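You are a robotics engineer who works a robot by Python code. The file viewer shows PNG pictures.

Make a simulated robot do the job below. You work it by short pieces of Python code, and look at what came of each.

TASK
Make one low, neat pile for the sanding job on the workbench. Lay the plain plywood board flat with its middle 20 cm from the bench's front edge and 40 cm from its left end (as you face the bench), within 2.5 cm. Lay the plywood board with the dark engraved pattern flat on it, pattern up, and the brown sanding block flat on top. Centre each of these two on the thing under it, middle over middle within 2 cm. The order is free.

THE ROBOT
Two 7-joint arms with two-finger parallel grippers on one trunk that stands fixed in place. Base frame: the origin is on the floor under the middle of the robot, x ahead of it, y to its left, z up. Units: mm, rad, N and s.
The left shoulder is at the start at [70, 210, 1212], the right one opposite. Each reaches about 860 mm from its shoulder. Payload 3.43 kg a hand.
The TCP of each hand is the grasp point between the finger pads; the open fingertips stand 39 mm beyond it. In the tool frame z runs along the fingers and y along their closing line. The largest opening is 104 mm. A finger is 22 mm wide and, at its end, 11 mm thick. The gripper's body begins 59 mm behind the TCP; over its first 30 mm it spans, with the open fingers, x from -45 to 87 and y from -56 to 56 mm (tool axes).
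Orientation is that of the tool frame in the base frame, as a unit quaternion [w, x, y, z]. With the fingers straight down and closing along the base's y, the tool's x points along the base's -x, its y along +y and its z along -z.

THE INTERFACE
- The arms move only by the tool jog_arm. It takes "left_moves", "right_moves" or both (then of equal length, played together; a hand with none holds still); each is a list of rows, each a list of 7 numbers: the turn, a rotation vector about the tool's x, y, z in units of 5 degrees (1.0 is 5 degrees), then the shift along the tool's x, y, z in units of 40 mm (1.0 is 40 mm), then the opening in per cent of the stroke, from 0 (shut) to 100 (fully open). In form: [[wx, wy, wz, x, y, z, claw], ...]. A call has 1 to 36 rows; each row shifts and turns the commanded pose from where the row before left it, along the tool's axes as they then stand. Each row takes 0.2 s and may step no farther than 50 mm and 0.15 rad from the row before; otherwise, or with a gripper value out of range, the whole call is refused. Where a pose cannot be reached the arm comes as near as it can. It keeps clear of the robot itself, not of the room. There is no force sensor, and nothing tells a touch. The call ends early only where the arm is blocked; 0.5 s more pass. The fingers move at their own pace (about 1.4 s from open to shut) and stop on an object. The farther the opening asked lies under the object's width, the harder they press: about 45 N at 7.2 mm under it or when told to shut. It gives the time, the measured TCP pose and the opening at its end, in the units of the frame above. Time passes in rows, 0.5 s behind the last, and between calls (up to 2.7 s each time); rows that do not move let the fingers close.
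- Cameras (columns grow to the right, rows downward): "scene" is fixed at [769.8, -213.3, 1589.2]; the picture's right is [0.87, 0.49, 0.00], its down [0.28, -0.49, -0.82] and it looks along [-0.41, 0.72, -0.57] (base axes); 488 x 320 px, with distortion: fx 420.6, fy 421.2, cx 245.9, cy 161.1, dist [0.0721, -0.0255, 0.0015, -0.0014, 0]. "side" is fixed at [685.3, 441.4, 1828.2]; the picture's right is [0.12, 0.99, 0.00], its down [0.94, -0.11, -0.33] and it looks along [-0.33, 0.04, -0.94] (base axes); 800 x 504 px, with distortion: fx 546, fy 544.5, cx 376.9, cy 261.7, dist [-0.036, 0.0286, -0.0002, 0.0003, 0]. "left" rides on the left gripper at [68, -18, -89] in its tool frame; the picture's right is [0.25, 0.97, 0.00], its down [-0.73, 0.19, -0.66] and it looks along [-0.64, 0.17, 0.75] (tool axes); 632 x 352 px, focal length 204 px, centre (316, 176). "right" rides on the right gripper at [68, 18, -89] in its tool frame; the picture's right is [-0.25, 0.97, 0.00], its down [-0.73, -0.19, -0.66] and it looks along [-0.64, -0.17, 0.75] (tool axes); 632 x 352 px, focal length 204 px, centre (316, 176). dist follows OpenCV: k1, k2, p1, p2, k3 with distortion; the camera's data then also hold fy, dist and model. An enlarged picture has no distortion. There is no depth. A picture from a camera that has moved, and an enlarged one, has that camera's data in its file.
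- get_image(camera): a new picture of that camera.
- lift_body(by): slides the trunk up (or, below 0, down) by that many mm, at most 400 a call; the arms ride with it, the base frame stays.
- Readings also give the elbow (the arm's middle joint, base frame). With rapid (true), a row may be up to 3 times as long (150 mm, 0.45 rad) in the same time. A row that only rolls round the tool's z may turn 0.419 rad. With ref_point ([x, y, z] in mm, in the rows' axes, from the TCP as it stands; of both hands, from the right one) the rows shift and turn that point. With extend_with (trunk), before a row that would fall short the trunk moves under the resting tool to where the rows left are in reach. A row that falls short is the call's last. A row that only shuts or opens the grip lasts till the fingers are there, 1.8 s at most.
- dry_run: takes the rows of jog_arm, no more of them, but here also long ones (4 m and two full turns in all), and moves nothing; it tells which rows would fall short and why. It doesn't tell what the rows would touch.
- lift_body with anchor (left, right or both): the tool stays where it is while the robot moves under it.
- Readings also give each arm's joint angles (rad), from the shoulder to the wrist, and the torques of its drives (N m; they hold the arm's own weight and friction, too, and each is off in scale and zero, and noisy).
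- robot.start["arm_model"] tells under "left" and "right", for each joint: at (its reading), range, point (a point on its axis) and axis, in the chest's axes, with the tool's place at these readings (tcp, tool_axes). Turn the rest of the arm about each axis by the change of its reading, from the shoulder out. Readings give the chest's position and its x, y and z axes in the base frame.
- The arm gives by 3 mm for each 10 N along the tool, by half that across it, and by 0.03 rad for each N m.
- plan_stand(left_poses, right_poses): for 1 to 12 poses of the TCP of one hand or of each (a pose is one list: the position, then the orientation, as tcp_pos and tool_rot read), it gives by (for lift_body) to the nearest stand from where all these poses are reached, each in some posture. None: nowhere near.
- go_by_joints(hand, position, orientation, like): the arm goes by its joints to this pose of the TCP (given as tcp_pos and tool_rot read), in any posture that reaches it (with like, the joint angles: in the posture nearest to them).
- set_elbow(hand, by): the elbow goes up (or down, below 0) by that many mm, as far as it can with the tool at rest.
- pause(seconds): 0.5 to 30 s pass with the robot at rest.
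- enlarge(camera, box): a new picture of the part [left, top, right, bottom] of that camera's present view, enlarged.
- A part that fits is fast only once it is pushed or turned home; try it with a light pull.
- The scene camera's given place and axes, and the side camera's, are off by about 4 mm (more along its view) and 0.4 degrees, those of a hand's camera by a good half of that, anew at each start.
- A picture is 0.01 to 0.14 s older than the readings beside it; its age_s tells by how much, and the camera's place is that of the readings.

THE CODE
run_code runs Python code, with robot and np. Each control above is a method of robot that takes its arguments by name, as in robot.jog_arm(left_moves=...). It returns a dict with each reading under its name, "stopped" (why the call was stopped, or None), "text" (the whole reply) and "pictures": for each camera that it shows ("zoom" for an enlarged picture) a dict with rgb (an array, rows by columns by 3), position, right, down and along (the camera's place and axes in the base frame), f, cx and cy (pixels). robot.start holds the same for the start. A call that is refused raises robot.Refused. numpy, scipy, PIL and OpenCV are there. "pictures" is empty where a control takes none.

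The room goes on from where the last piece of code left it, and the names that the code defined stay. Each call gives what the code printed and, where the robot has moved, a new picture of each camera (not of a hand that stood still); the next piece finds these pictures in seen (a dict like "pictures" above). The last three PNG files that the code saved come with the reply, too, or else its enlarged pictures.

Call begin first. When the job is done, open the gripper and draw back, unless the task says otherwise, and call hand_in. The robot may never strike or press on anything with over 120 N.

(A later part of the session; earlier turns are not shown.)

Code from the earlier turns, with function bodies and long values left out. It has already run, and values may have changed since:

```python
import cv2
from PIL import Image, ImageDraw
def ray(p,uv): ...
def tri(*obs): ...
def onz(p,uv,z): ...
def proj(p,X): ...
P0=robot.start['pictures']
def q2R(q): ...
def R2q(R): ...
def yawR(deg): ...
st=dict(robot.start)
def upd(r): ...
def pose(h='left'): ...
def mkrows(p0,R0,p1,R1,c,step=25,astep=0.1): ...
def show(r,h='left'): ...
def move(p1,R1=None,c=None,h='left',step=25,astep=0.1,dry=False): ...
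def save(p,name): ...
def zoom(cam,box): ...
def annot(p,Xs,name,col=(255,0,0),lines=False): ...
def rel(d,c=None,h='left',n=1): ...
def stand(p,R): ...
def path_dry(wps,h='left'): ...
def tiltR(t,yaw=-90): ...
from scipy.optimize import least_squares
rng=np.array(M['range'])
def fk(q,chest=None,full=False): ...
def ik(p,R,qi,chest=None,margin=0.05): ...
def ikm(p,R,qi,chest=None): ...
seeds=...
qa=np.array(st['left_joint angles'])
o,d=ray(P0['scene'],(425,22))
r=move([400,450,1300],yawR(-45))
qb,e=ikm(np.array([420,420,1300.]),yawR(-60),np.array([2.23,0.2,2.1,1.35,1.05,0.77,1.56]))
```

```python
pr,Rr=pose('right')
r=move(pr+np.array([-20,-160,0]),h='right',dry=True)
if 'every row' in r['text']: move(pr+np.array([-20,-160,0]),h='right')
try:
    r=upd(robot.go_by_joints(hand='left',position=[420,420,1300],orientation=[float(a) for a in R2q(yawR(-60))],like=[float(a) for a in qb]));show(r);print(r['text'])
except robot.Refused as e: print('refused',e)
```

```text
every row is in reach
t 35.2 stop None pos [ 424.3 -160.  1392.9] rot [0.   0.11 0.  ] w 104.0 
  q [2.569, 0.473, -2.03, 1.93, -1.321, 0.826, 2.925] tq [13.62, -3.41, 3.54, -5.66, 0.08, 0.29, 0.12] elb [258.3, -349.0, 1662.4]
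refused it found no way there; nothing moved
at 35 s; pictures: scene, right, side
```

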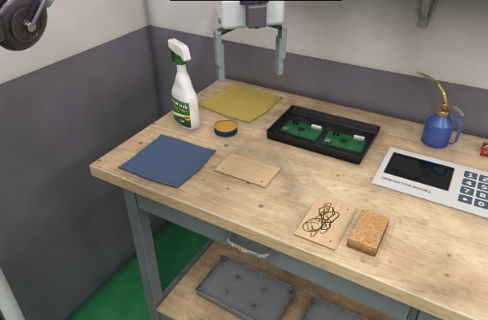

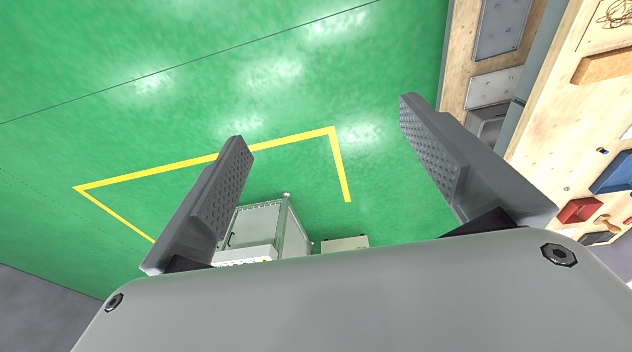

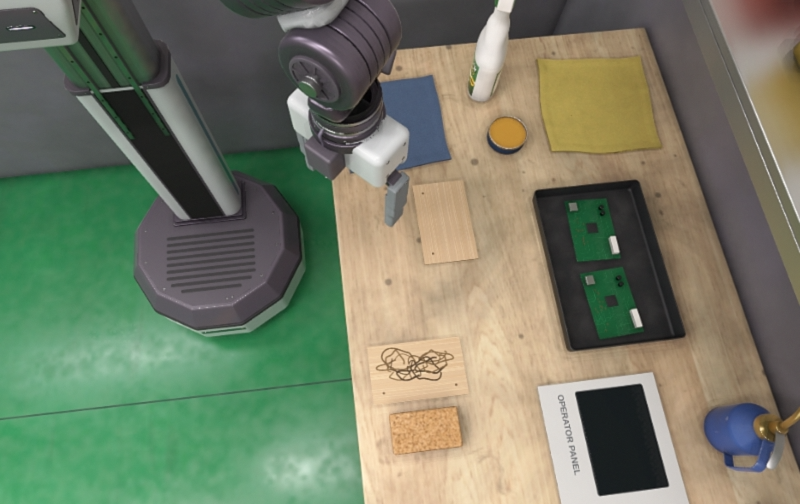

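```python
qa=np.array(st['left_joint angles'])
W=[qa,
[-0.1,1.9,0.05,1.95,-0.6,0.4,1.45],
[0.0,1.4,0.0,1.9,-0.2,0.1,1.5],
[0.2,0.85,0.0,1.8,0,0,1.5],
[0.45,0.35,0.0,1.6,0,0,1.5],
[0.85,0.2,0.1,1.1,0.1,0,1.5],
[1.25,0.1,0.5,0.65,0.2,0.1,1.6],
[1.55,0.0,1.3,0.6,0.5,0.4,1.7],
[1.85,0.05,2.05,0.8,0.8,0.8,1.9]]
W=[np.array(w,float) for w in W]
for a,b in zip(W[:-1],W[1:]):
    for s in (0.5,1):
        p,R,P=fk(a+(b-a)*s,full=True);print(s,'tcp',p.round(),'z',R.apply([0,0,1]),'x',R.apply([1,0,0]),'elb',P[3].round(),'wr',P[5].round())
```

```text
0.5 tcp [ 442.  423. 1278.] z [ 0.27 -0.24 -0.93] x [-0.62  0.7  -0.36] elb [ 132.  510. 1573.] wr [ 388.  471. 1464.]
1 tcp [ 487.  391. 1280.] z [ 0.52 -0.45 -0.73] x [-0.47  0.56 -0.68] elb [ 112.  544. 1506.] wr [ 384.  480. 1426.]
0.5 tcp [ 534.  390. 1291.] z [ 0.74 -0.51 -0.44] x [-0.33  0.29 -0.9 ] elb [ 102.  563. 1420.] wr [ 386.  491. 1378.]
1 tcp [ 570.  402. 1304.] z [ 0.89 -0.44 -0.13] x [-0.16 -0.04 -0.99] elb [ 101.  559. 1333.] wr [ 392.  490. 1329.]
0.5 tcp [ 594.  411. 1318.] z [ 0.93 -0.33  0.14] x [ 0.02 -0.34 -0.94] elb [ 116.  529. 1244.] wr [ 408.  478. 1289.]
1 tcp [ 618.  413. 1321.] z [ 0.92 -0.17  0.34] x [ 0.17 -0.61 -0.78] elb [ 147.  476. 1169.] wr [ 434.  447. 1253.]
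0.5 tcp [ 656.  390. 1311.] z [ 0.91 -0.07  0.42] x [ 0.21 -0.78 -0.59] elb [ 193.  410. 1125.] wr [ 475.  405. 1227.]
1 tcp [ 699.  336. 1309.] z [ 0.89 -0.01  0.46] x [ 0.18 -0.91 -0.37] elb [ 243.  331. 1106.] wr [ 522.  338. 1218.]
0.5 tcp [ 756.  381. 1331.] z [0.88 0.15 0.44] x [ 0.28 -0.93 -0.23] elb [ 301.  307. 1139.] wr [ 580.  350. 1243.]
1 tcp [ 807.  401. 1351.] z [0.88 0.27 0.39] x [ 0.33 -0.94 -0.08] elb [ 352.  282. 1186.] wr [ 631.  347. 1274.]
0.5 tcp [ 823.  466. 1385.] z [0.81 0.46 0.35] x [ 0.41 -0.89  0.21] elb [ 388.  271. 1244.] wr [ 661.  375. 1315.]
1 tcp [ 843.  484. 1405.] z [0.78 0.56 0.26] x [ 0.39 -0.78  0.49] elb [ 413.  259. 1307.] wr [ 686.  372. 1353.]
0.5 tcp [ 796.  556. 1399.] z [0.58 0.81 0.1 ] x [ 0.39 -0.38  0.84] elb [ 422.  250. 1351.] wr [ 680.  395. 1379.]
1 tcp [ 770.  554. 1345.] z [ 0.44  0.87 -0.23] x [0.31 0.09 0.95] elb [ 426.  238. 1393.] wr [ 682.  381. 1390.]
0.5 tcp [ 699.  567. 1291.] z [ 0.19  0.8  -0.56] x [0.13 0.55 0.83] elb [ 422.  248. 1435.] wr [ 661.  407. 1404.]
1 tcp [ 656.  498. 1238.] z [ 0.04  0.51 -0.86] x [0.02 0.86 0.51] elb [ 414.  253. 1477.] wr [ 649.  395. 1409.]
at 35 s; pictures: none, as the robot has not moved
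```

```python
def goq(q):
    p,R=fk(q)
    try:
        r=upd(robot.go_by_joints(hand='left',position=[float(a) for a in p],orientation=[float(a) for a in R2q(R)],like=[float(a) for a in q]));show(r)
    except robot.Refused as e:
        print('refused',e);return False
    return r['stopped'] is None and np.abs(np.array(r['left_joint angles'])-q).max()<0.5
for w in W[1:5]:
    if not goq(w):break
```

```text
t 36.7 stop None pos [ 487.8  391.2 1281.6] rot [-13.03 -42.35 -45.25] w 103.9 
  q [-0.084, 1.892, 0.066, 1.96, -0.632, 0.396, 1.452] tq [5.78, 15.83, 7.87, -4.13, 1.15, 0.14, -0.09] elb [110.1, 545.5, 1501.0]
t 38.9 stop None pos [ 572.1  402.8 1302.2] rot [-23.01 -79.84 -16.47] w 103.9 
  q [-0.019, 1.429, 0.002, 1.913, -0.171, 0.094, 1.52] tq [6.2, 18.18, 9.04, 0.99, 1.75, 0.16, 0.02] elb [101.2, 561.5, 1336.3]
refused it found no way there; nothing moved
at 39 s; pictures: scene, left, side
```

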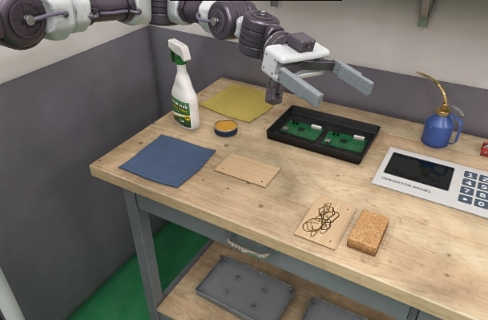

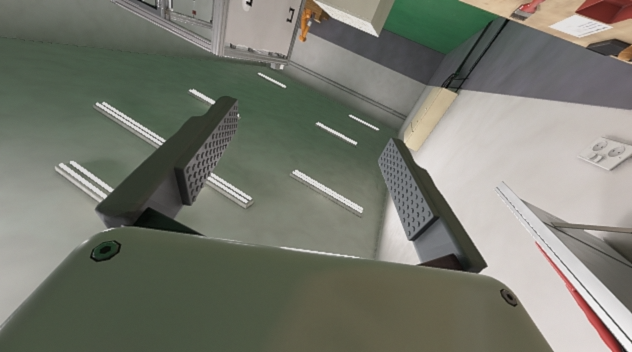

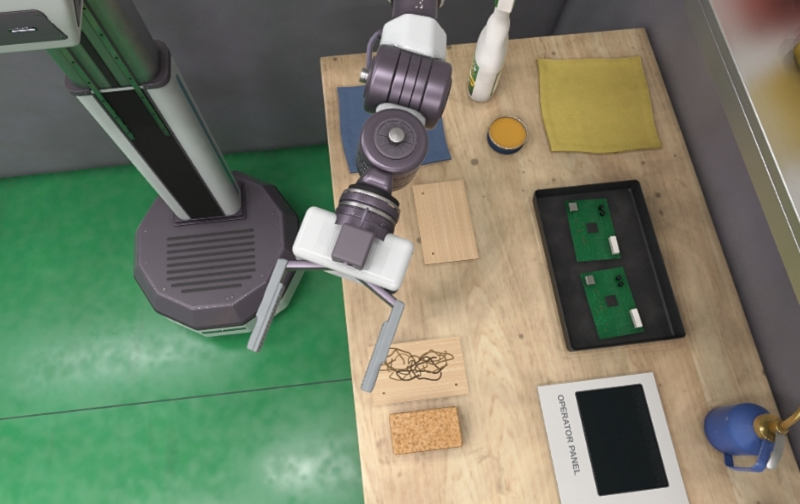

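```python
def gopath(qt,n):
    qa=np.array(st['left_joint angles'])
    for i in range(1,n+1):
        if not goq(qa+(np.array(qt)-qa)*i/n):return False
    return True
ok=gopath(W[3],3)
if ok: ok=gopath(W[4],3)
```

```text
t 39.9 stop None pos [ 585.2  411.1 1313.7] rot [-28.91 -89.04  -6.55] w 103.9 
  q [0.049, 1.33, -0.127, 1.885, 0.047, 0.066, 1.559] tq [6.45, 17.35, 9.4, 1.76, 1.72, 0.29, -0.05] elb [102.9, 555.2, 1305.8]
t 41.6 stop None pos [ 600.9  415.5 1321.2] rot [-35.09 -96.19   4.73] w 103.9 
  q [0.15, 1.197, -0.208, 1.854, 0.164, 0.016, 1.602] tq [8.02, 15.8, 8.56, 2.76, 1.53, 0.57, -0.02] elb [117.4, 541.9, 1261.7]
t 42.8 stop None pos [ 619.8  412.6 1320.3] rot [ -41.94 -102.08   15.91] w 103.9 
  q [0.237, 1.035, -0.276, 1.806, 0.279, -0.019, 1.62] tq [8.32, 14.93, 8.02, 4.01, 1.31, 0.73, -0.05] elb [142.8, 510.7, 1217.0]
t 43.9 stop None pos [ 643.6  398.3 1318.7] rot [ -48.81 -104.22   24.2 ] w 103.9 
  q [0.36, 0.932, -0.398, 1.749, 0.382, -0.047, 1.67] tq [9.32, 13.04, 7.64, 4.5, 1.18, 0.93, -0.07] elb [173.2, 490.5, 1195.1]
t 45.2 stop None pos [ 670.6  374.2 1313.3] rot [ -56.92 -103.9    32.16] w 103.9 
  q [0.382, 0.644, -0.185, 1.689, 0.187, -0.031, 1.592] tq [11.04, 9.49, 5.66, 6.71, 1.03, 1.14, -0.04] elb [205.0, 420.4, 1137.3]
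t 46.5 stop None pos [ 699.9  337.1 1308.7] rot [ -66.27 -101.68   39.67] w 103.9 
  q [0.445, 0.34, 0.014, 1.614, -0.016, -0.009, 1.491] tq [11.19, 6.21, 2.46, 8.67, 0.55, 1.14, -0.02] elb [243.2, 330.9, 1105.0]
at 46 s; pictures: scene, left, side
```

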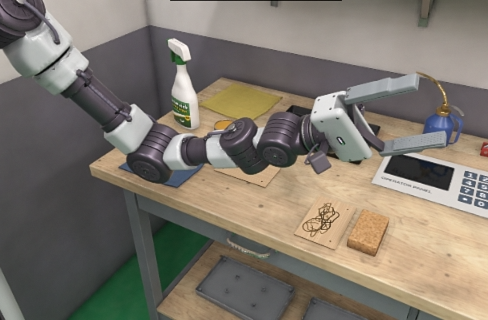

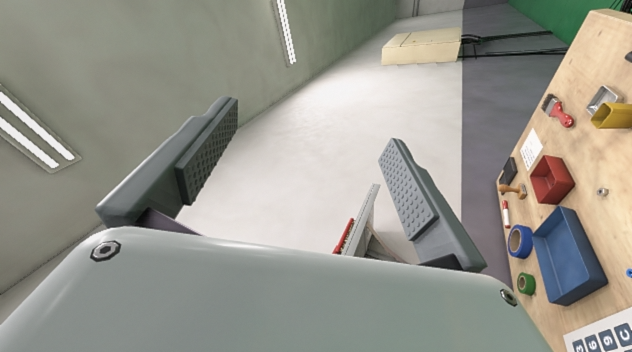

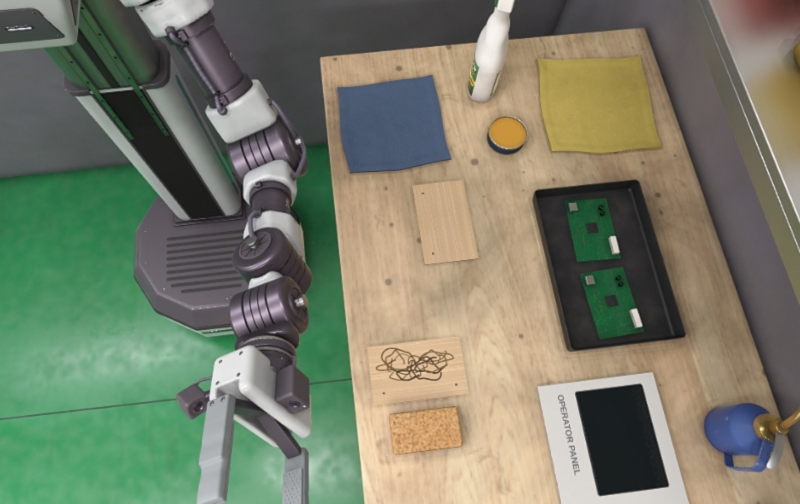

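```python
for w in W[5:]:
    if not gopath(w,3):break
```

```text
t 47.6 stop None pos [ 738.   365.3 1323.6] rot [ -66.94 -103.38   47.71] w 103.9 
  q [0.574, 0.281, 0.061, 1.459, 0.003, -0.01, 1.48] tq [13.1, 5.76, 1.67, 8.16, 0.37, 1.26, -0.08] elb [281.8, 311.4, 1123.0]
t 48.8 stop None pos [ 774.5  387.6 1337.4] rot [ -67.33 -104.     56.33] w 103.9 
  q [0.709, 0.234, 0.086, 1.295, 0.056, -0.016, 1.478] tq [14.94, 3.93, 0.19, 8.91, 0.19, 1.28, -0.07] elb [317.4, 294.4, 1149.4]
t 49.9 stop None pos [ 808.   399.6 1350.2] rot [ -68.68 -102.88   64.22] w 103.9 
  q [0.841, 0.192, 0.112, 1.129, 0.098, -0.017, 1.485] tq [15.83, 3.02, -0.02, 8.5, 0.03, 1.35, -0.05] elb [349.6, 280.9, 1180.9]
t 51.3 stop None pos [ 816.3  447.9 1374.8] rot [ -74.32 -103.98   76.17] w 103.9 
  q [0.958, 0.171, 0.208, 1.011, 0.15, -0.005, 1.55] tq [16.45, 3.93, -0.25, 9.21, -0.23, 1.24, -0.02] elb [371.8, 278.6, 1218.0]
t 52.5 stop None pos [ 831.9  477.9 1393. ] rot [ -81.47 -102.56   88.55] w 103.9 
  q [1.103, 0.134, 0.335, 0.838, 0.187, 0.038, 1.59] tq [17.11, 2.47, -2.82, 8.23, -0.49, 1.36, -0.05] elb [398.1, 268.7, 1259.9]
t 54.1 stop None pos [ 845.5  482.  1404.2] rot [-89.53 -97.72  99.55] w 103.9 
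  q [1.237, 0.089, 0.501, 0.695, 0.201, 0.077, 1.593] tq [18.01, 0.89, -3.41, 8.75, -0.85, 1.12, -0.06] elb [413.1, 253.2, 1303.4]
t 55.3 stop None pos [ 810.   539.3 1409. ] rot [  94.51   94.17 -111.4 ] w 103.9 
  q [1.332, 0.045, 0.759, 0.698, 0.311, 0.168, 1.632] tq [17.73, 0.73, -5.04, 6.65, -1.13, 0.92, -0.07] elb [419.8, 249.6, 1332.6]
t 56.4 stop None pos [ 783.2  564.9 1384.2] rot [  84.11   75.64 -108.26] w 103.9 
  q [1.419, 0.023, 0.937, 0.672, 0.461, 0.241, 1.738] tq [17.2, 0.03, -6.19, 5.51, -1.35, 0.77, -0.09] elb [422.8, 244.0, 1356.6]
t 57.6 stop None pos [ 772.   553.4 1346.5] rot [  73.17   58.03 -106.61] w 103.9 
  q [1.557, -0.026, 1.285, 0.653, 0.513, 0.374, 1.689] tq [17.89, -0.5, -6.81, 1.52, -1.47, 0.45, -0.14] elb [427.8, 230.1, 1394.8]
t 58.7 stop None pos [ 719.8  570.6 1311.7] rot [ 57.56  45.27 -98.21] w 103.9 
  q [1.662, -0.031, 1.571, 0.766, 0.565, 0.501, 1.707] tq [18.06, -0.73, -6.72, -1.7, -1.34, 0.36, -0.07] elb [422.0, 231.2, 1425.5]
t 60.0 stop None pos [ 681.9  550.2 1270. ] rot [ 41.19  33.49 -92.22] w 103.9 
  q [1.759, 0.007, 1.784, 0.789, 0.709, 0.639, 1.817] tq [17.37, -1.32, -6.6, -4.1, -1.07, 0.36, -0.13] elb [424.0, 241.3, 1451.1]
t 61.2 stop None pos [ 657.6  497.2 1235.3] rot [ 25.79  23.21 -89.11] w 103.9 
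  q [1.848, 0.031, 2.009, 0.824, 0.833, 0.77, 1.92] tq [17.26, -2.11, -5.73, -5.53, -0.66, 0.28, -0.11] elb [413.7, 245.4, 1479.1]
at 61 s; pictures: scene, left, side
```

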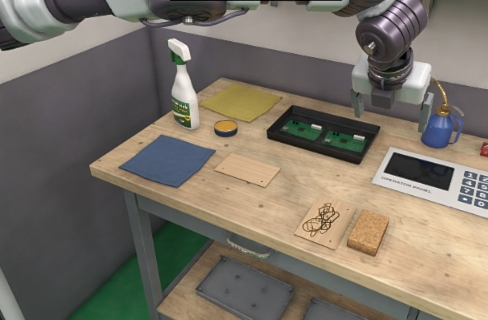

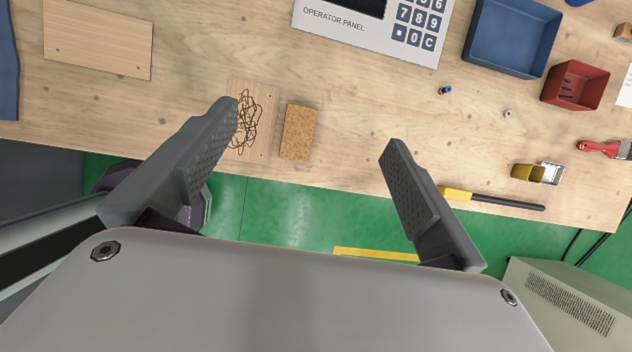

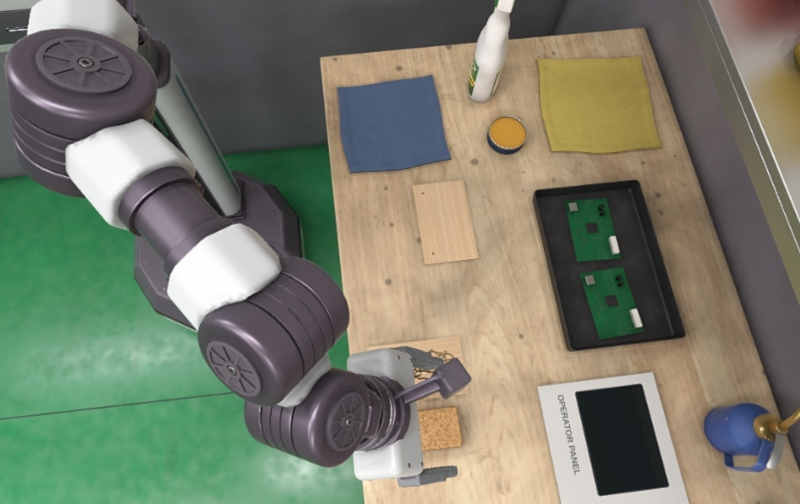

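```python
move([665.5,490,1280],tiltR(35),dry=True)
move([665.5,490,1280],tiltR(35))
r=upd(robot.lift_body(by=-265));show(r);print(r['chest position'],r['right_tcp_pos'])
Vk=zoom('left',[190,40,450,220])
for pk in ([440,490,942],[450,540,942],[445,620,942],[560,680,942]):
    path_dry([([665.5,501,942],tiltR(35)),([665.5,501,985],tiltR(35)),([pk[0],pk[1],985],tiltR(35)),(pk,tiltR(35))])
```

```text
every row is in reach
t 62.9 stop None pos [ 667.2  491.2 1280.2] rot [ 27.17  27.05 -86.67] w 103.9 
  q [1.895, 0.052, 2.066, 0.7, 0.803, 0.965, 1.946] tq [17.05, -2.0, -4.65, -5.93, -0.71, 0.41, -0.07] elb [408.4, 256.3, 1494.7]
t 66.6 stop None pos [ 666.9  490.9 1016.3] rot [ 27.17  27.05 -86.67] w 103.9 
  q [1.892, 0.054, 2.063, 0.696, 0.808, 0.962, 1.953] tq [16.91, -2.21, -4.34, -5.98, -0.79, 0.28, 0.0] elb [409.6, 253.5, 1226.2]
[4.6, 0.3, 1129.1] [424.2, -159.3, 1129.2]
10 every row is in reach
9 every row is in reach
10 every row is in reach
9 every row is in reach
at 67 s; pictures: scene, right, left, side, 129_zoom.png
```

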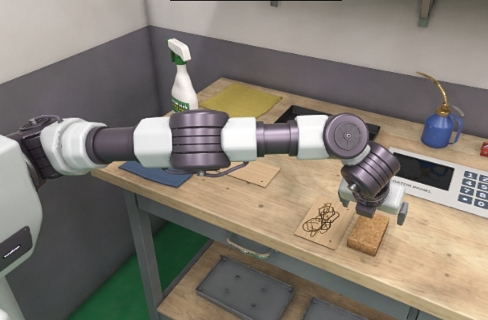

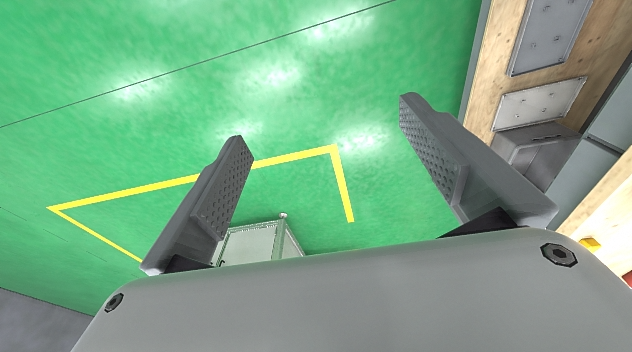

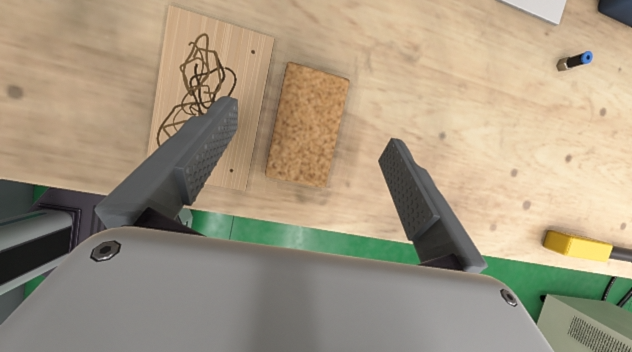

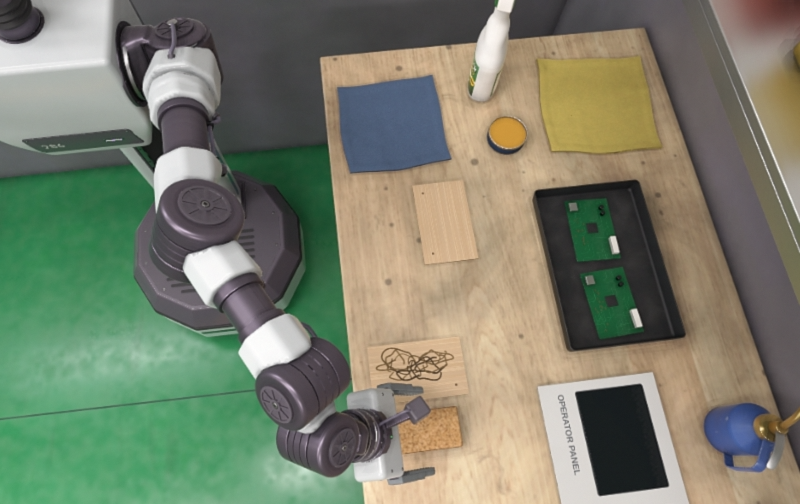

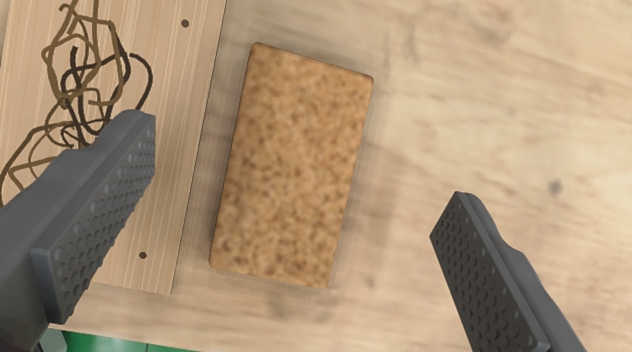

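```python
kc=[(252,41),(375,77),(330,291),(210,264)]
for z in (926,930): 
    X=np.array([onz(Vk,uv,z) for uv in kc]);print(X,X.mean(0))
print('B edge',onz(Vk,(226,2),903),onz(Vk,(171,294),903))
move([665.5,501,975],tiltR(35),c=80,step=12)
Vk2=zoom('left',[190,20,450,220])
```

```text
[[634.44 577.11 926.  ]
 [696.51 577.11 926.  ]
 [697.89 466.85 926.  ]
 [634.96 468.87 926.  ]] [665.95 522.49 926.  ]
[[634.72 575.52 930.  ]
 [695.56 575.52 930.  ]
 [696.91 467.44 930.  ]
 [635.23 469.42 930.  ]] [665.6  521.97 930.  ]
B edge [616.31 601.25 903.  ] [615.92 445.25 903.  ]
t 67.9 stop None pos [664.2 502.  974.5] rot [ 27.49  27.62 -87.24] w 82.8 
  q [1.819, 0.052, 2.035, 0.724, 0.777, 0.876, 1.943] tq [17.64, -2.42, -5.22, -5.12, -0.7, 0.29, -0.06] elb [418.4, 256.3, 1202.6]
at 68 s; pictures: scene, left, side, 136_zoom.png
```

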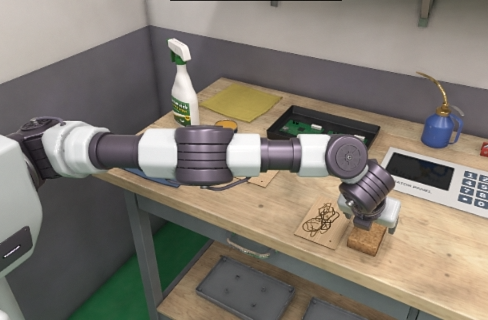

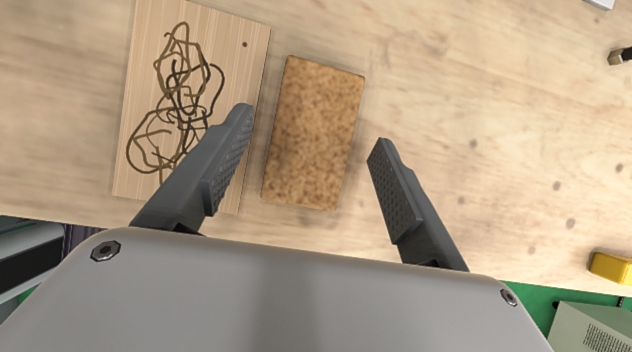

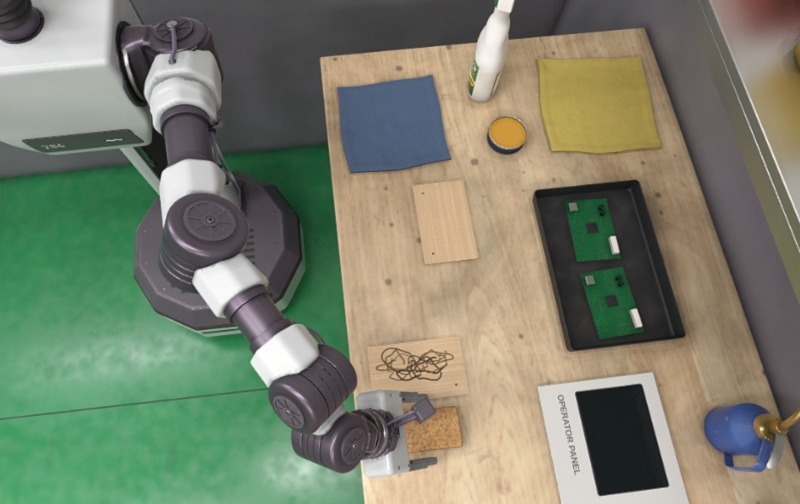

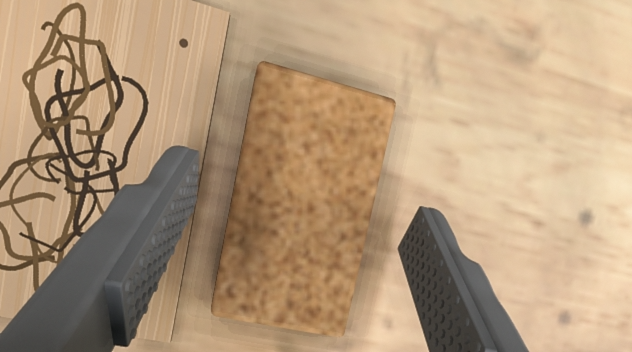

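```python
move([665,502,945],tiltR(35),step=7)
rel([0,0,0],c=52)
Vk3=zoom('left',[190,20,450,240]);Zs=zoom('scene',[310,185,420,265])
```

```text
t 69.8 stop None pos [664.4 500.7 946. ] rot [ 27.49  27.62 -87.24] w 82.8 
  q [1.768, 0.044, 2.037, 0.733, 0.747, 0.836, 1.953] tq [17.17, -1.75, -5.1, -5.37, -0.75, 0.38, -0.04] elb [414.6, 252.0, 1186.7]
t 71.4 stop None pos [664.8 501.2 945.9] rot [ 27.43  27.56 -86.67] w 61.8 
  q [1.768, 0.051, 2.046, 0.724, 0.744, 0.846, 1.958] tq [17.68, -2.31, -5.75, -4.78, -0.81, 0.25, -0.05] elb [420.8, 256.7, 1188.5]
at 71 s; pictures: scene, left, side, 140_zoom.png, 141_zoom.png
```

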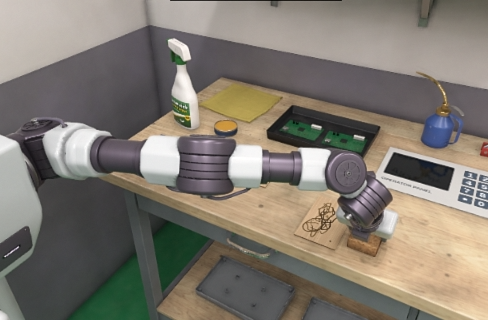

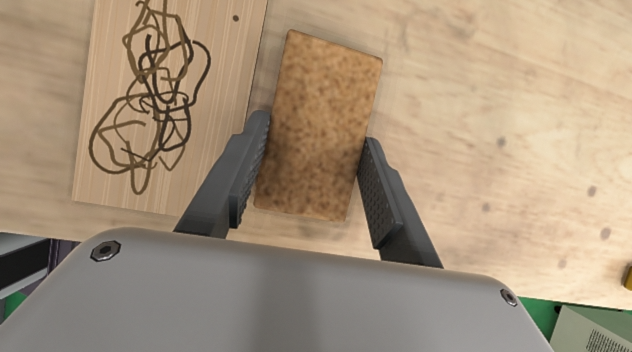

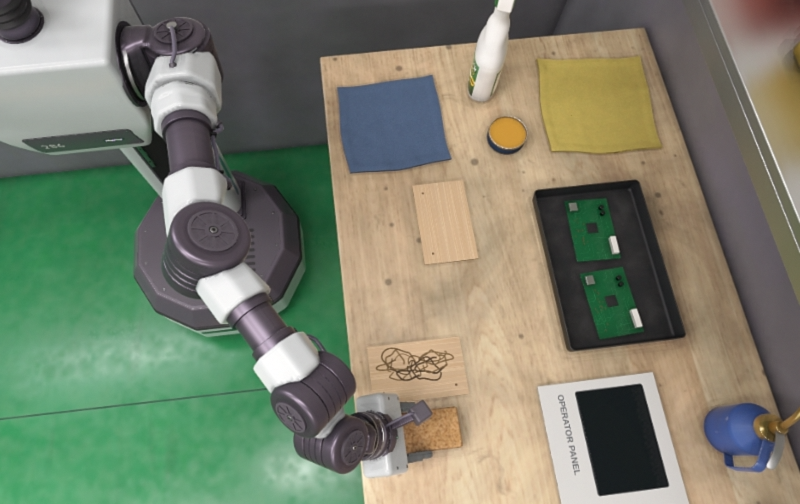

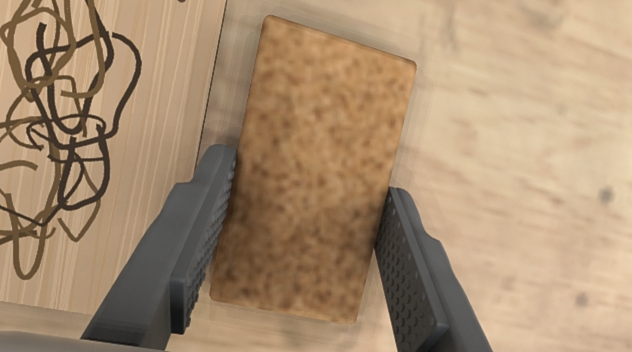

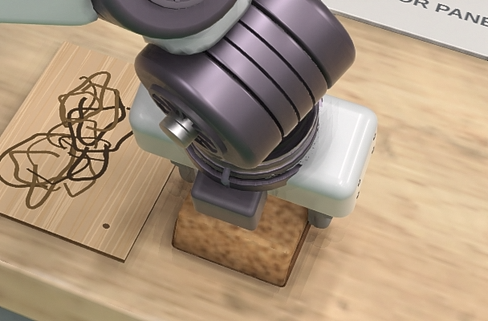

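```python
move([665,501,985],tiltR(35),step=8)
if st['left_gripper_width']>58:
    move([440,500,985],tiltR(35),step=15)
Vk3=zoom('left',[190,20,450,240])
```

```text
t 72.8 stop None pos [664.9 501.  984.6] rot [ 27.48  27.22 -87.2 ] w 61.8 
  q [1.836, 0.052, 2.047, 0.723, 0.77, 0.894, 1.932] tq [17.33, -1.88, -5.43, -6.12, -0.85, 0.47, -0.07] elb [415.3, 254.2, 1210.4]
t 76.6 stop None pos [440.2 499.6 983.6] rot [ 27.07  27.46 -86.89] w 61.8 
  q [1.852, -0.347, 1.653, 1.97, 0.862, 0.175, 1.386] tq [12.96, -1.67, -8.86, -3.19, -1.05, -0.14, -0.09] elb [400.6, 115.2, 1223.1]
at 77 s; pictures: scene, left, side, 145_zoom.png
```

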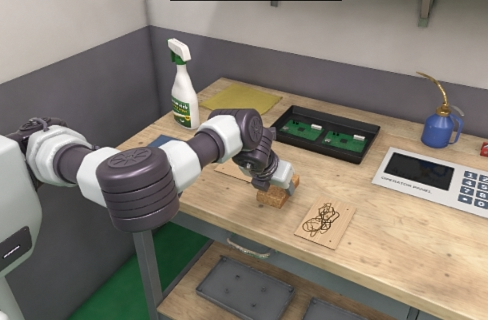

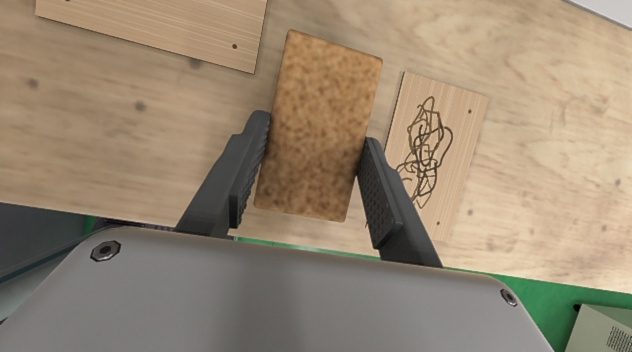

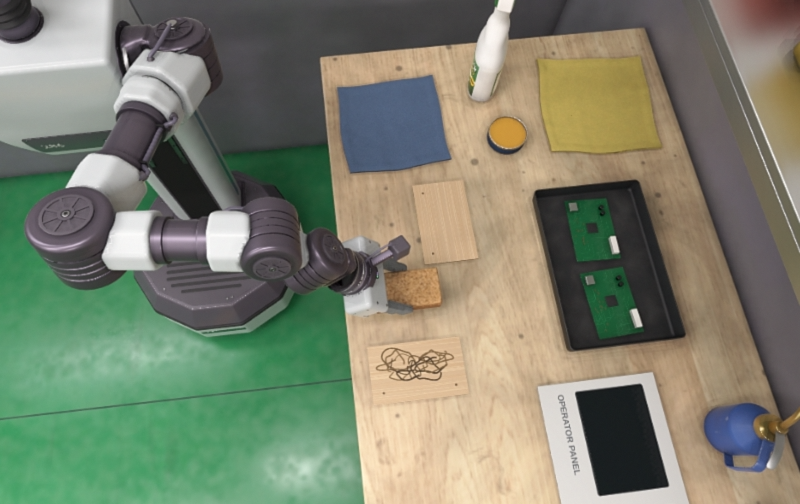

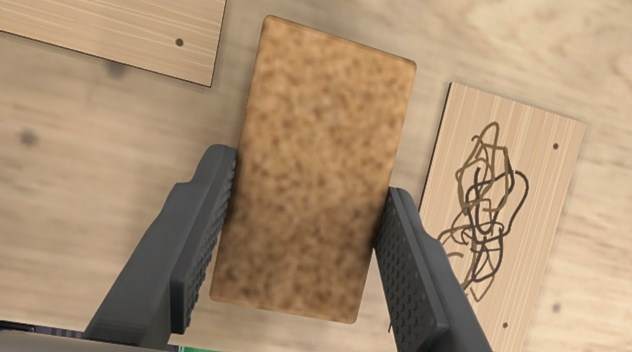

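```python
move([440,500,950],tiltR(35),step=8)
p,_=pose()
rel([0,0,945-p[2]],n=3)
rel([0,0,0],c=80)
move([440,495,1000],tiltR(35),step=10)
path_dry([([566,524,1010],yawR(-90)),([566,524,939],yawR(-90)),([566,524,995],yawR(-90)),([301,613,995],yawR(0)),([301,613,942],yawR(0))])
```

```text
t 78.0 stop None pos [441.  500.1 949.2] rot [ 27.45  27.45 -86.85] w 61.8 
  q [1.78, -0.342, 1.689, 1.974, 0.838, 0.096, 1.435] tq [13.21, -0.38, -8.79, -2.23, -1.16, -0.15, -0.07] elb [407.1, 120.1, 1196.6]
t 79.1 stop None pos [441.  501.1 946.2] rot [ 27.46  27.33 -86.77] w 61.8 
  q [1.773, -0.342, 1.693, 1.972, 0.834, 0.091, 1.442] tq [13.72, -1.5, -8.82, -3.07, -0.97, 0.07, -0.04] elb [408.3, 119.0, 1197.0]
t 79.9 stop None pos [442.  500.5 946.8] rot [ 27.43  27.43 -86.68] w 82.6 
  q [1.775, -0.344, 1.691, 1.97, 0.834, 0.094, 1.443] tq [13.06, -1.39, -9.21, -2.45, -0.95, -0.04, -0.06] elb [407.3, 117.0, 1198.2]
t 81.5 stop None pos [440.7 495.  998.1] rot [ 27.61  27.35 -87.09] w 82.6 
  q [1.869, -0.367, 1.625, 1.984, 0.883, 0.19, 1.37] tq [13.03, -1.27, -8.52, -3.29, -0.89, -0.05, -0.05] elb [398.6, 109.4, 1229.2]
23 every row is in reach
at 81 s; pictures: scene, left, side
```

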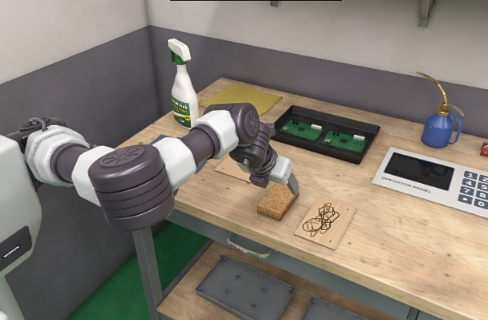

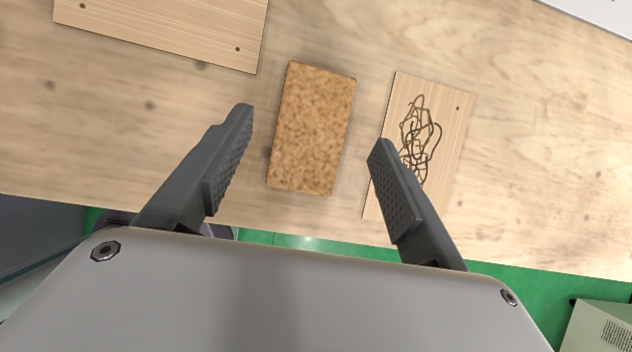

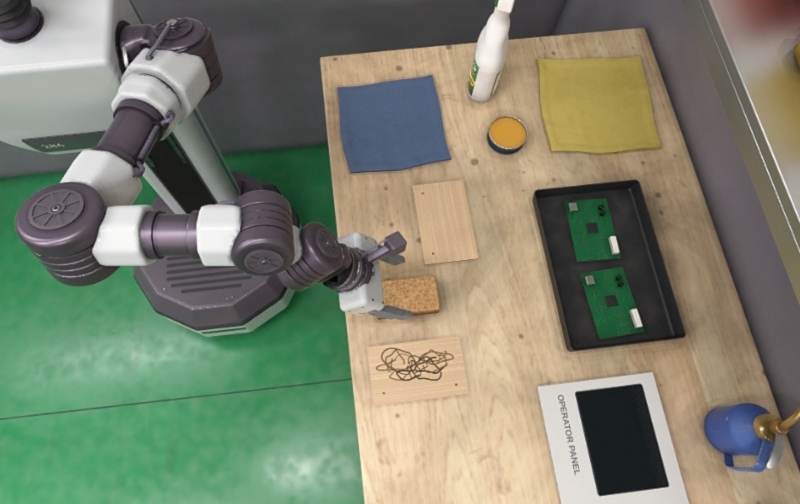

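```python
move([470,505,1015],tiltR(25),c=100)
move([566,524,1000],yawR(-90),step=18,astep=0.07)
VB=zoom('left',[190,0,450,220])
```

```text
t 82.4 stop None pos [ 468.1  505.3 1016.9] rot [ 19.45  19.96 -88.18] w 103.7 
  q [1.981, -0.209, 1.669, 1.749, 1.016, 0.37, 1.429] tq [13.27, -2.04, -7.68, -4.3, -0.61, 0.04, -0.06] elb [394.5, 163.4, 1266.9]
t 84.4 stop None pos [565.9 524.2 999.9] rot [  0.    -0.25 -90.32] w 103.7 
  q [2.082, 0.421, 2.279, 0.796, 1.21, 0.958, 1.915] tq [14.45, -7.53, -2.38, -7.89, -0.03, 0.11, 0.02] elb [353.6, 376.6, 1266.6]
at 84 s; pictures: scene, left, side, 155_zoom.png
```

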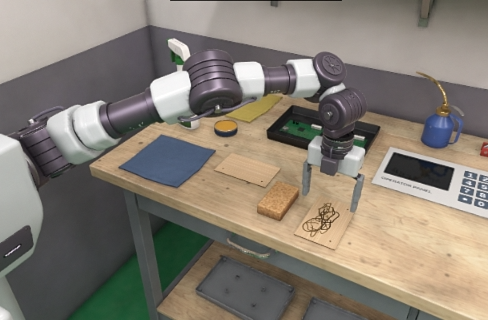

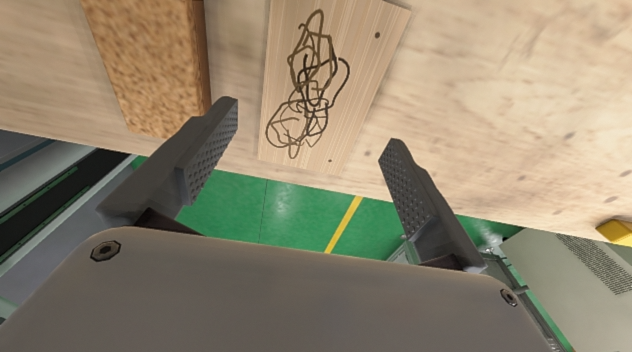

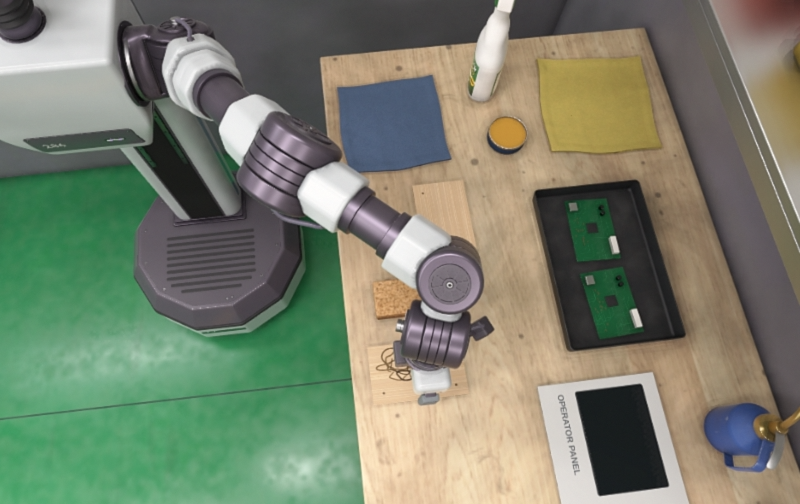

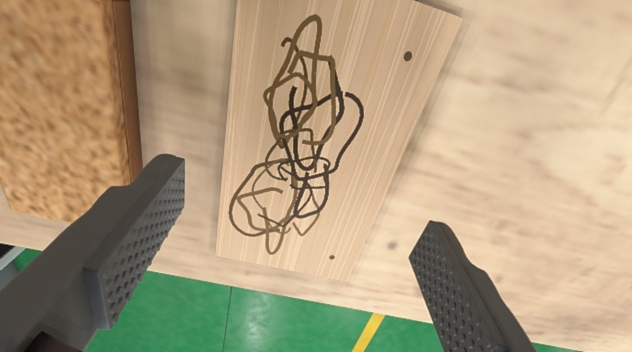

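```python
X=np.array([onz(VB,uv,903) for uv in [(237,1),(463,17),(348,283),(217,255)]]);print(X)
move([566,524,952],yawR(-90),step=8)
Za=zoom('left',[200,75,290,165]);Zb=zoom('left',[330,115,420,205]);VB2=zoom('left',[200,0,460,230])
```

```text
[[518.21 582.76 903.  ]
 [616.12 602.43 903.  ]
 [617.85 439.82 903.  ]
 [519.22 441.83 903.  ]]
t 86.7 stop None pos [566.1 521.7 951.1] rot [ -0.13   0.   -90.16] w 103.7 
  q [1.991, 0.38, 2.217, 0.864, 1.176, 0.806, 1.859] tq [14.52, -6.11, -3.89, -7.02, 0.04, 0.02, -0.09] elb [370.8, 365.1, 1243.3]
at 87 s; pictures: scene, left, side, 158_zoom.png, 159_zoom.png, 160_zoom.png
```

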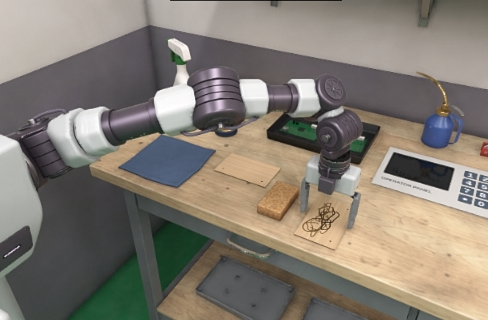

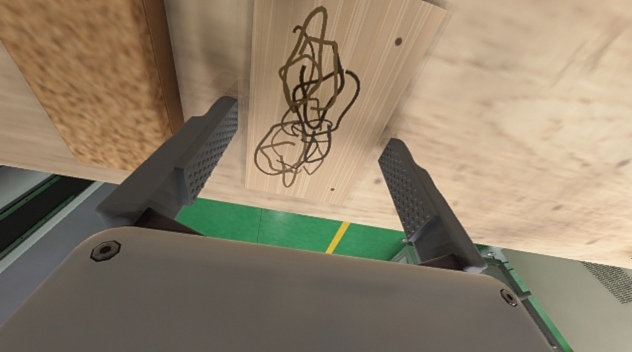

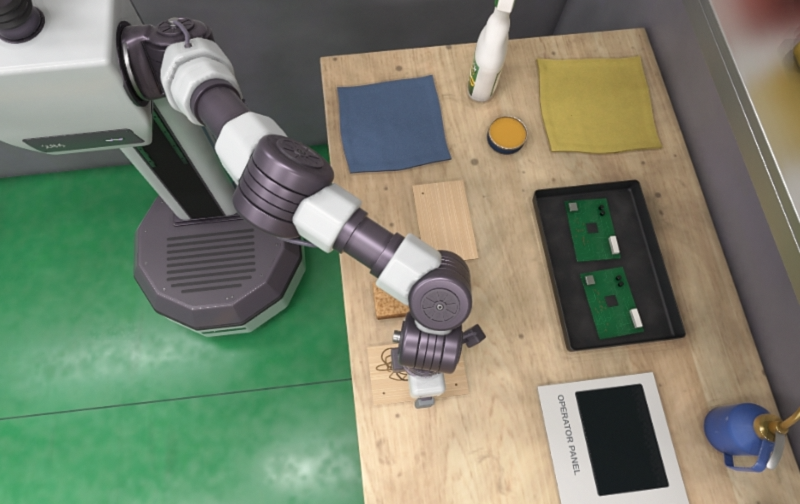

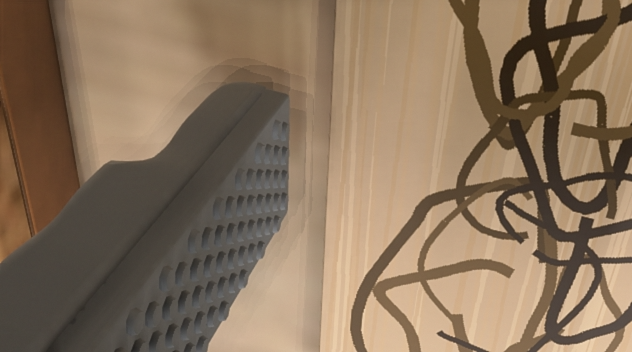

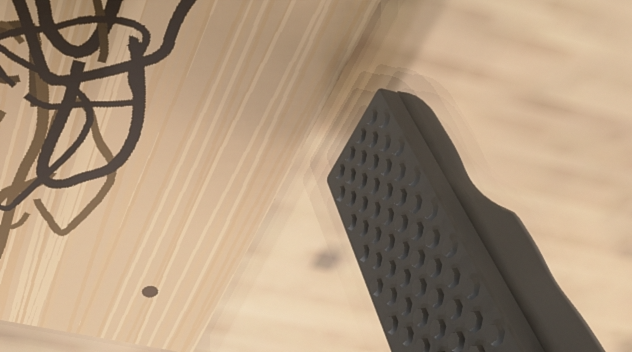

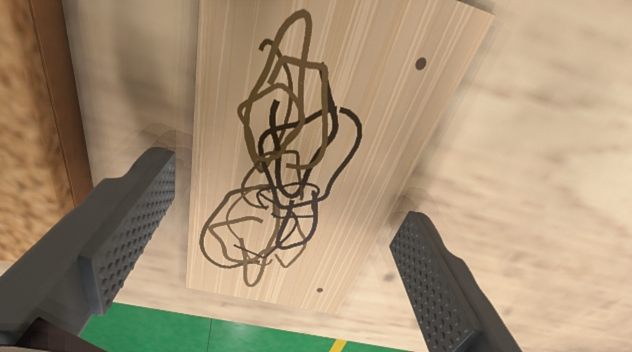

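```python
print('edges',[onz(Za,uv,903) for uv in [(336,5),(328,170),(320,345)]],[onz(Zb,uv,903) for uv in [(383,2),(283,180),(193,345)]])
print([onz(VB2,uv,903) for uv in [(495,14),(337,316),(187,287)]])
im=cv2.createCLAHE(4,(4,4)).apply(cv2.cvtColor(Zb['rgb'],cv2.COLOR_RGB2GRAY));Image.fromarray(im).save('c.png')
```

```text
edges [array([517.71, 545.33, 903.  ]), array([517.61, 516.21, 903.  ]), array([517.57, 474.52, 903.  ])] [array([616.47, 544.33, 903.  ]), array([615.36, 502.49, 903.  ]), array([614.57, 447.53, 903.  ])]
[array([615.58, 604.49, 903.  ]), array([616.39, 442.86, 903.  ]), array([518.26, 445.1 , 903.  ])]
at 87 s; pictures: c.png
```

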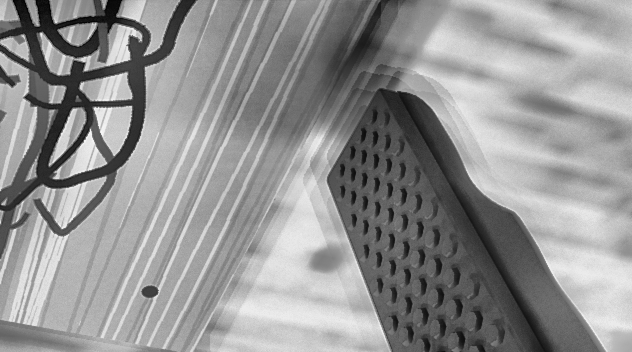

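```python
rel([0,2,-7],n=3)
Za=zoom('left',[200,75,290,165]);Zb=zoom('left',[330,115,420,205]);Zs=zoom('scene',[285,190,375,255])
```

```text
t 87.7 stop None pos [566.8 525.  944.3] rot [  0.     0.13 -90.24] w 103.7 
  q [1.976, 0.384, 2.218, 0.862, 1.168, 0.794, 1.852] tq [14.62, -6.65, -3.7, -7.03, 0.01, -0.01, -0.07] elb [373.1, 365.1, 1239.6]
at 88 s; pictures: scene, left, side, 163_zoom.png, 164_zoom.png, 165_zoom.png
```

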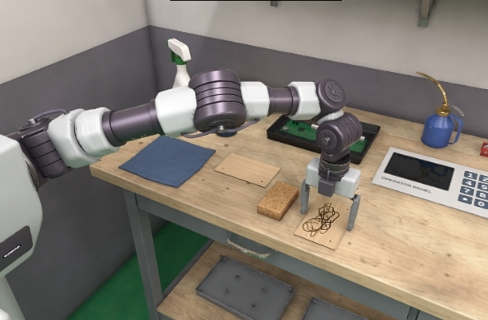

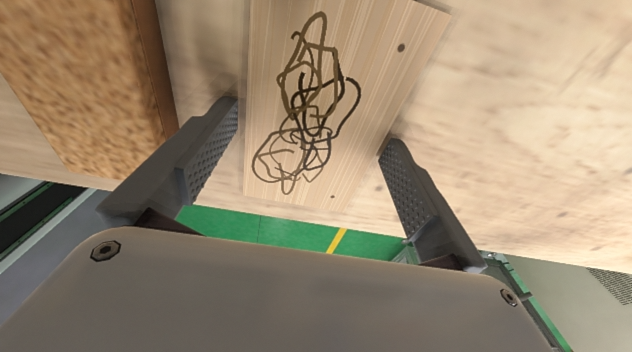

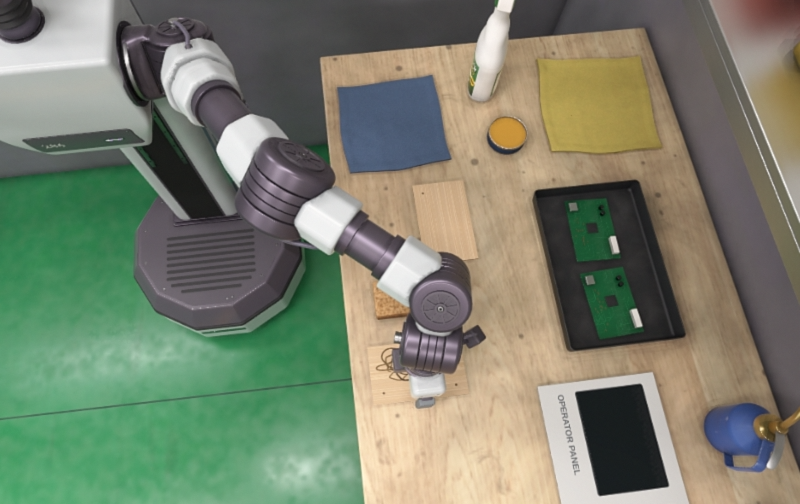

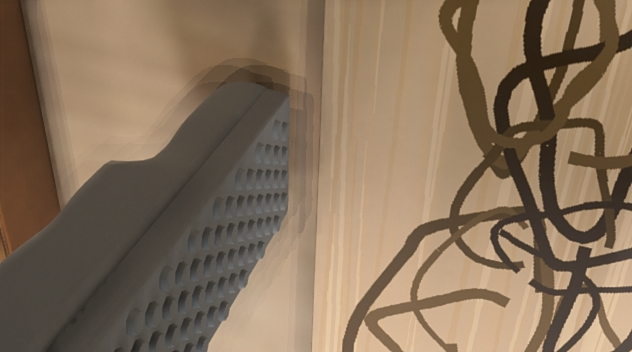

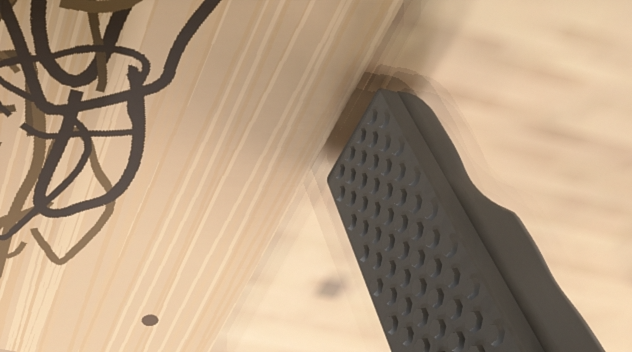

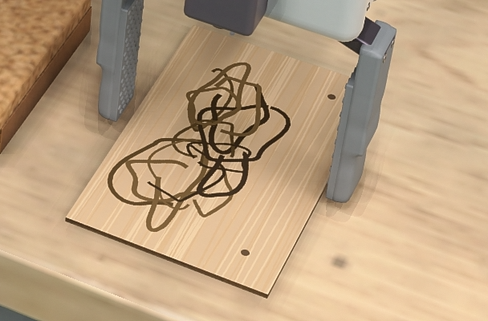

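```python
rel([0.3,0,-3],n=2)
rel([0,0,-2])
rel([0,0,-1.3])
Za=zoom('left',[200,75,290,165]);Zb=zoom('left',[330,115,420,205]);Zs=zoom('scene',[285,190,375,255])
```

```text
t 88.3 stop None pos [566.9 525.1 941.9] rot [  0.     0.13 -90.24] w 103.7 
  q [1.969, 0.387, 2.229, 0.852, 1.164, 0.798, 1.855] tq [14.37, -5.85, -3.28, -6.71, 0.0, -0.05, -0.11] elb [374.0, 365.0, 1237.0]
t 88.8 stop None pos [567.9 524.1 938.9] rot [  0.     0.   -90.24] w 103.7 
  q [1.965, 0.384, 2.225, 0.857, 1.162, 0.789, 1.852] tq [14.28, -5.71, -3.55, -6.25, 0.0, 0.08, -0.08] elb [372.9, 365.0, 1235.2]
t 89.2 stop None pos [567.5 524.1 938.9] rot [  0.     0.   -90.24] w 103.7 
  q [1.965, 0.384, 2.224, 0.859, 1.162, 0.787, 1.852] tq [13.55, -4.88, -3.07, -6.86, -0.22, 0.06, -0.07] elb [373.0, 368.1, 1236.3]
at 89 s; pictures: scene, left, side, 170_zoom.png, 171_zoom.png, 172_zoom.png
```

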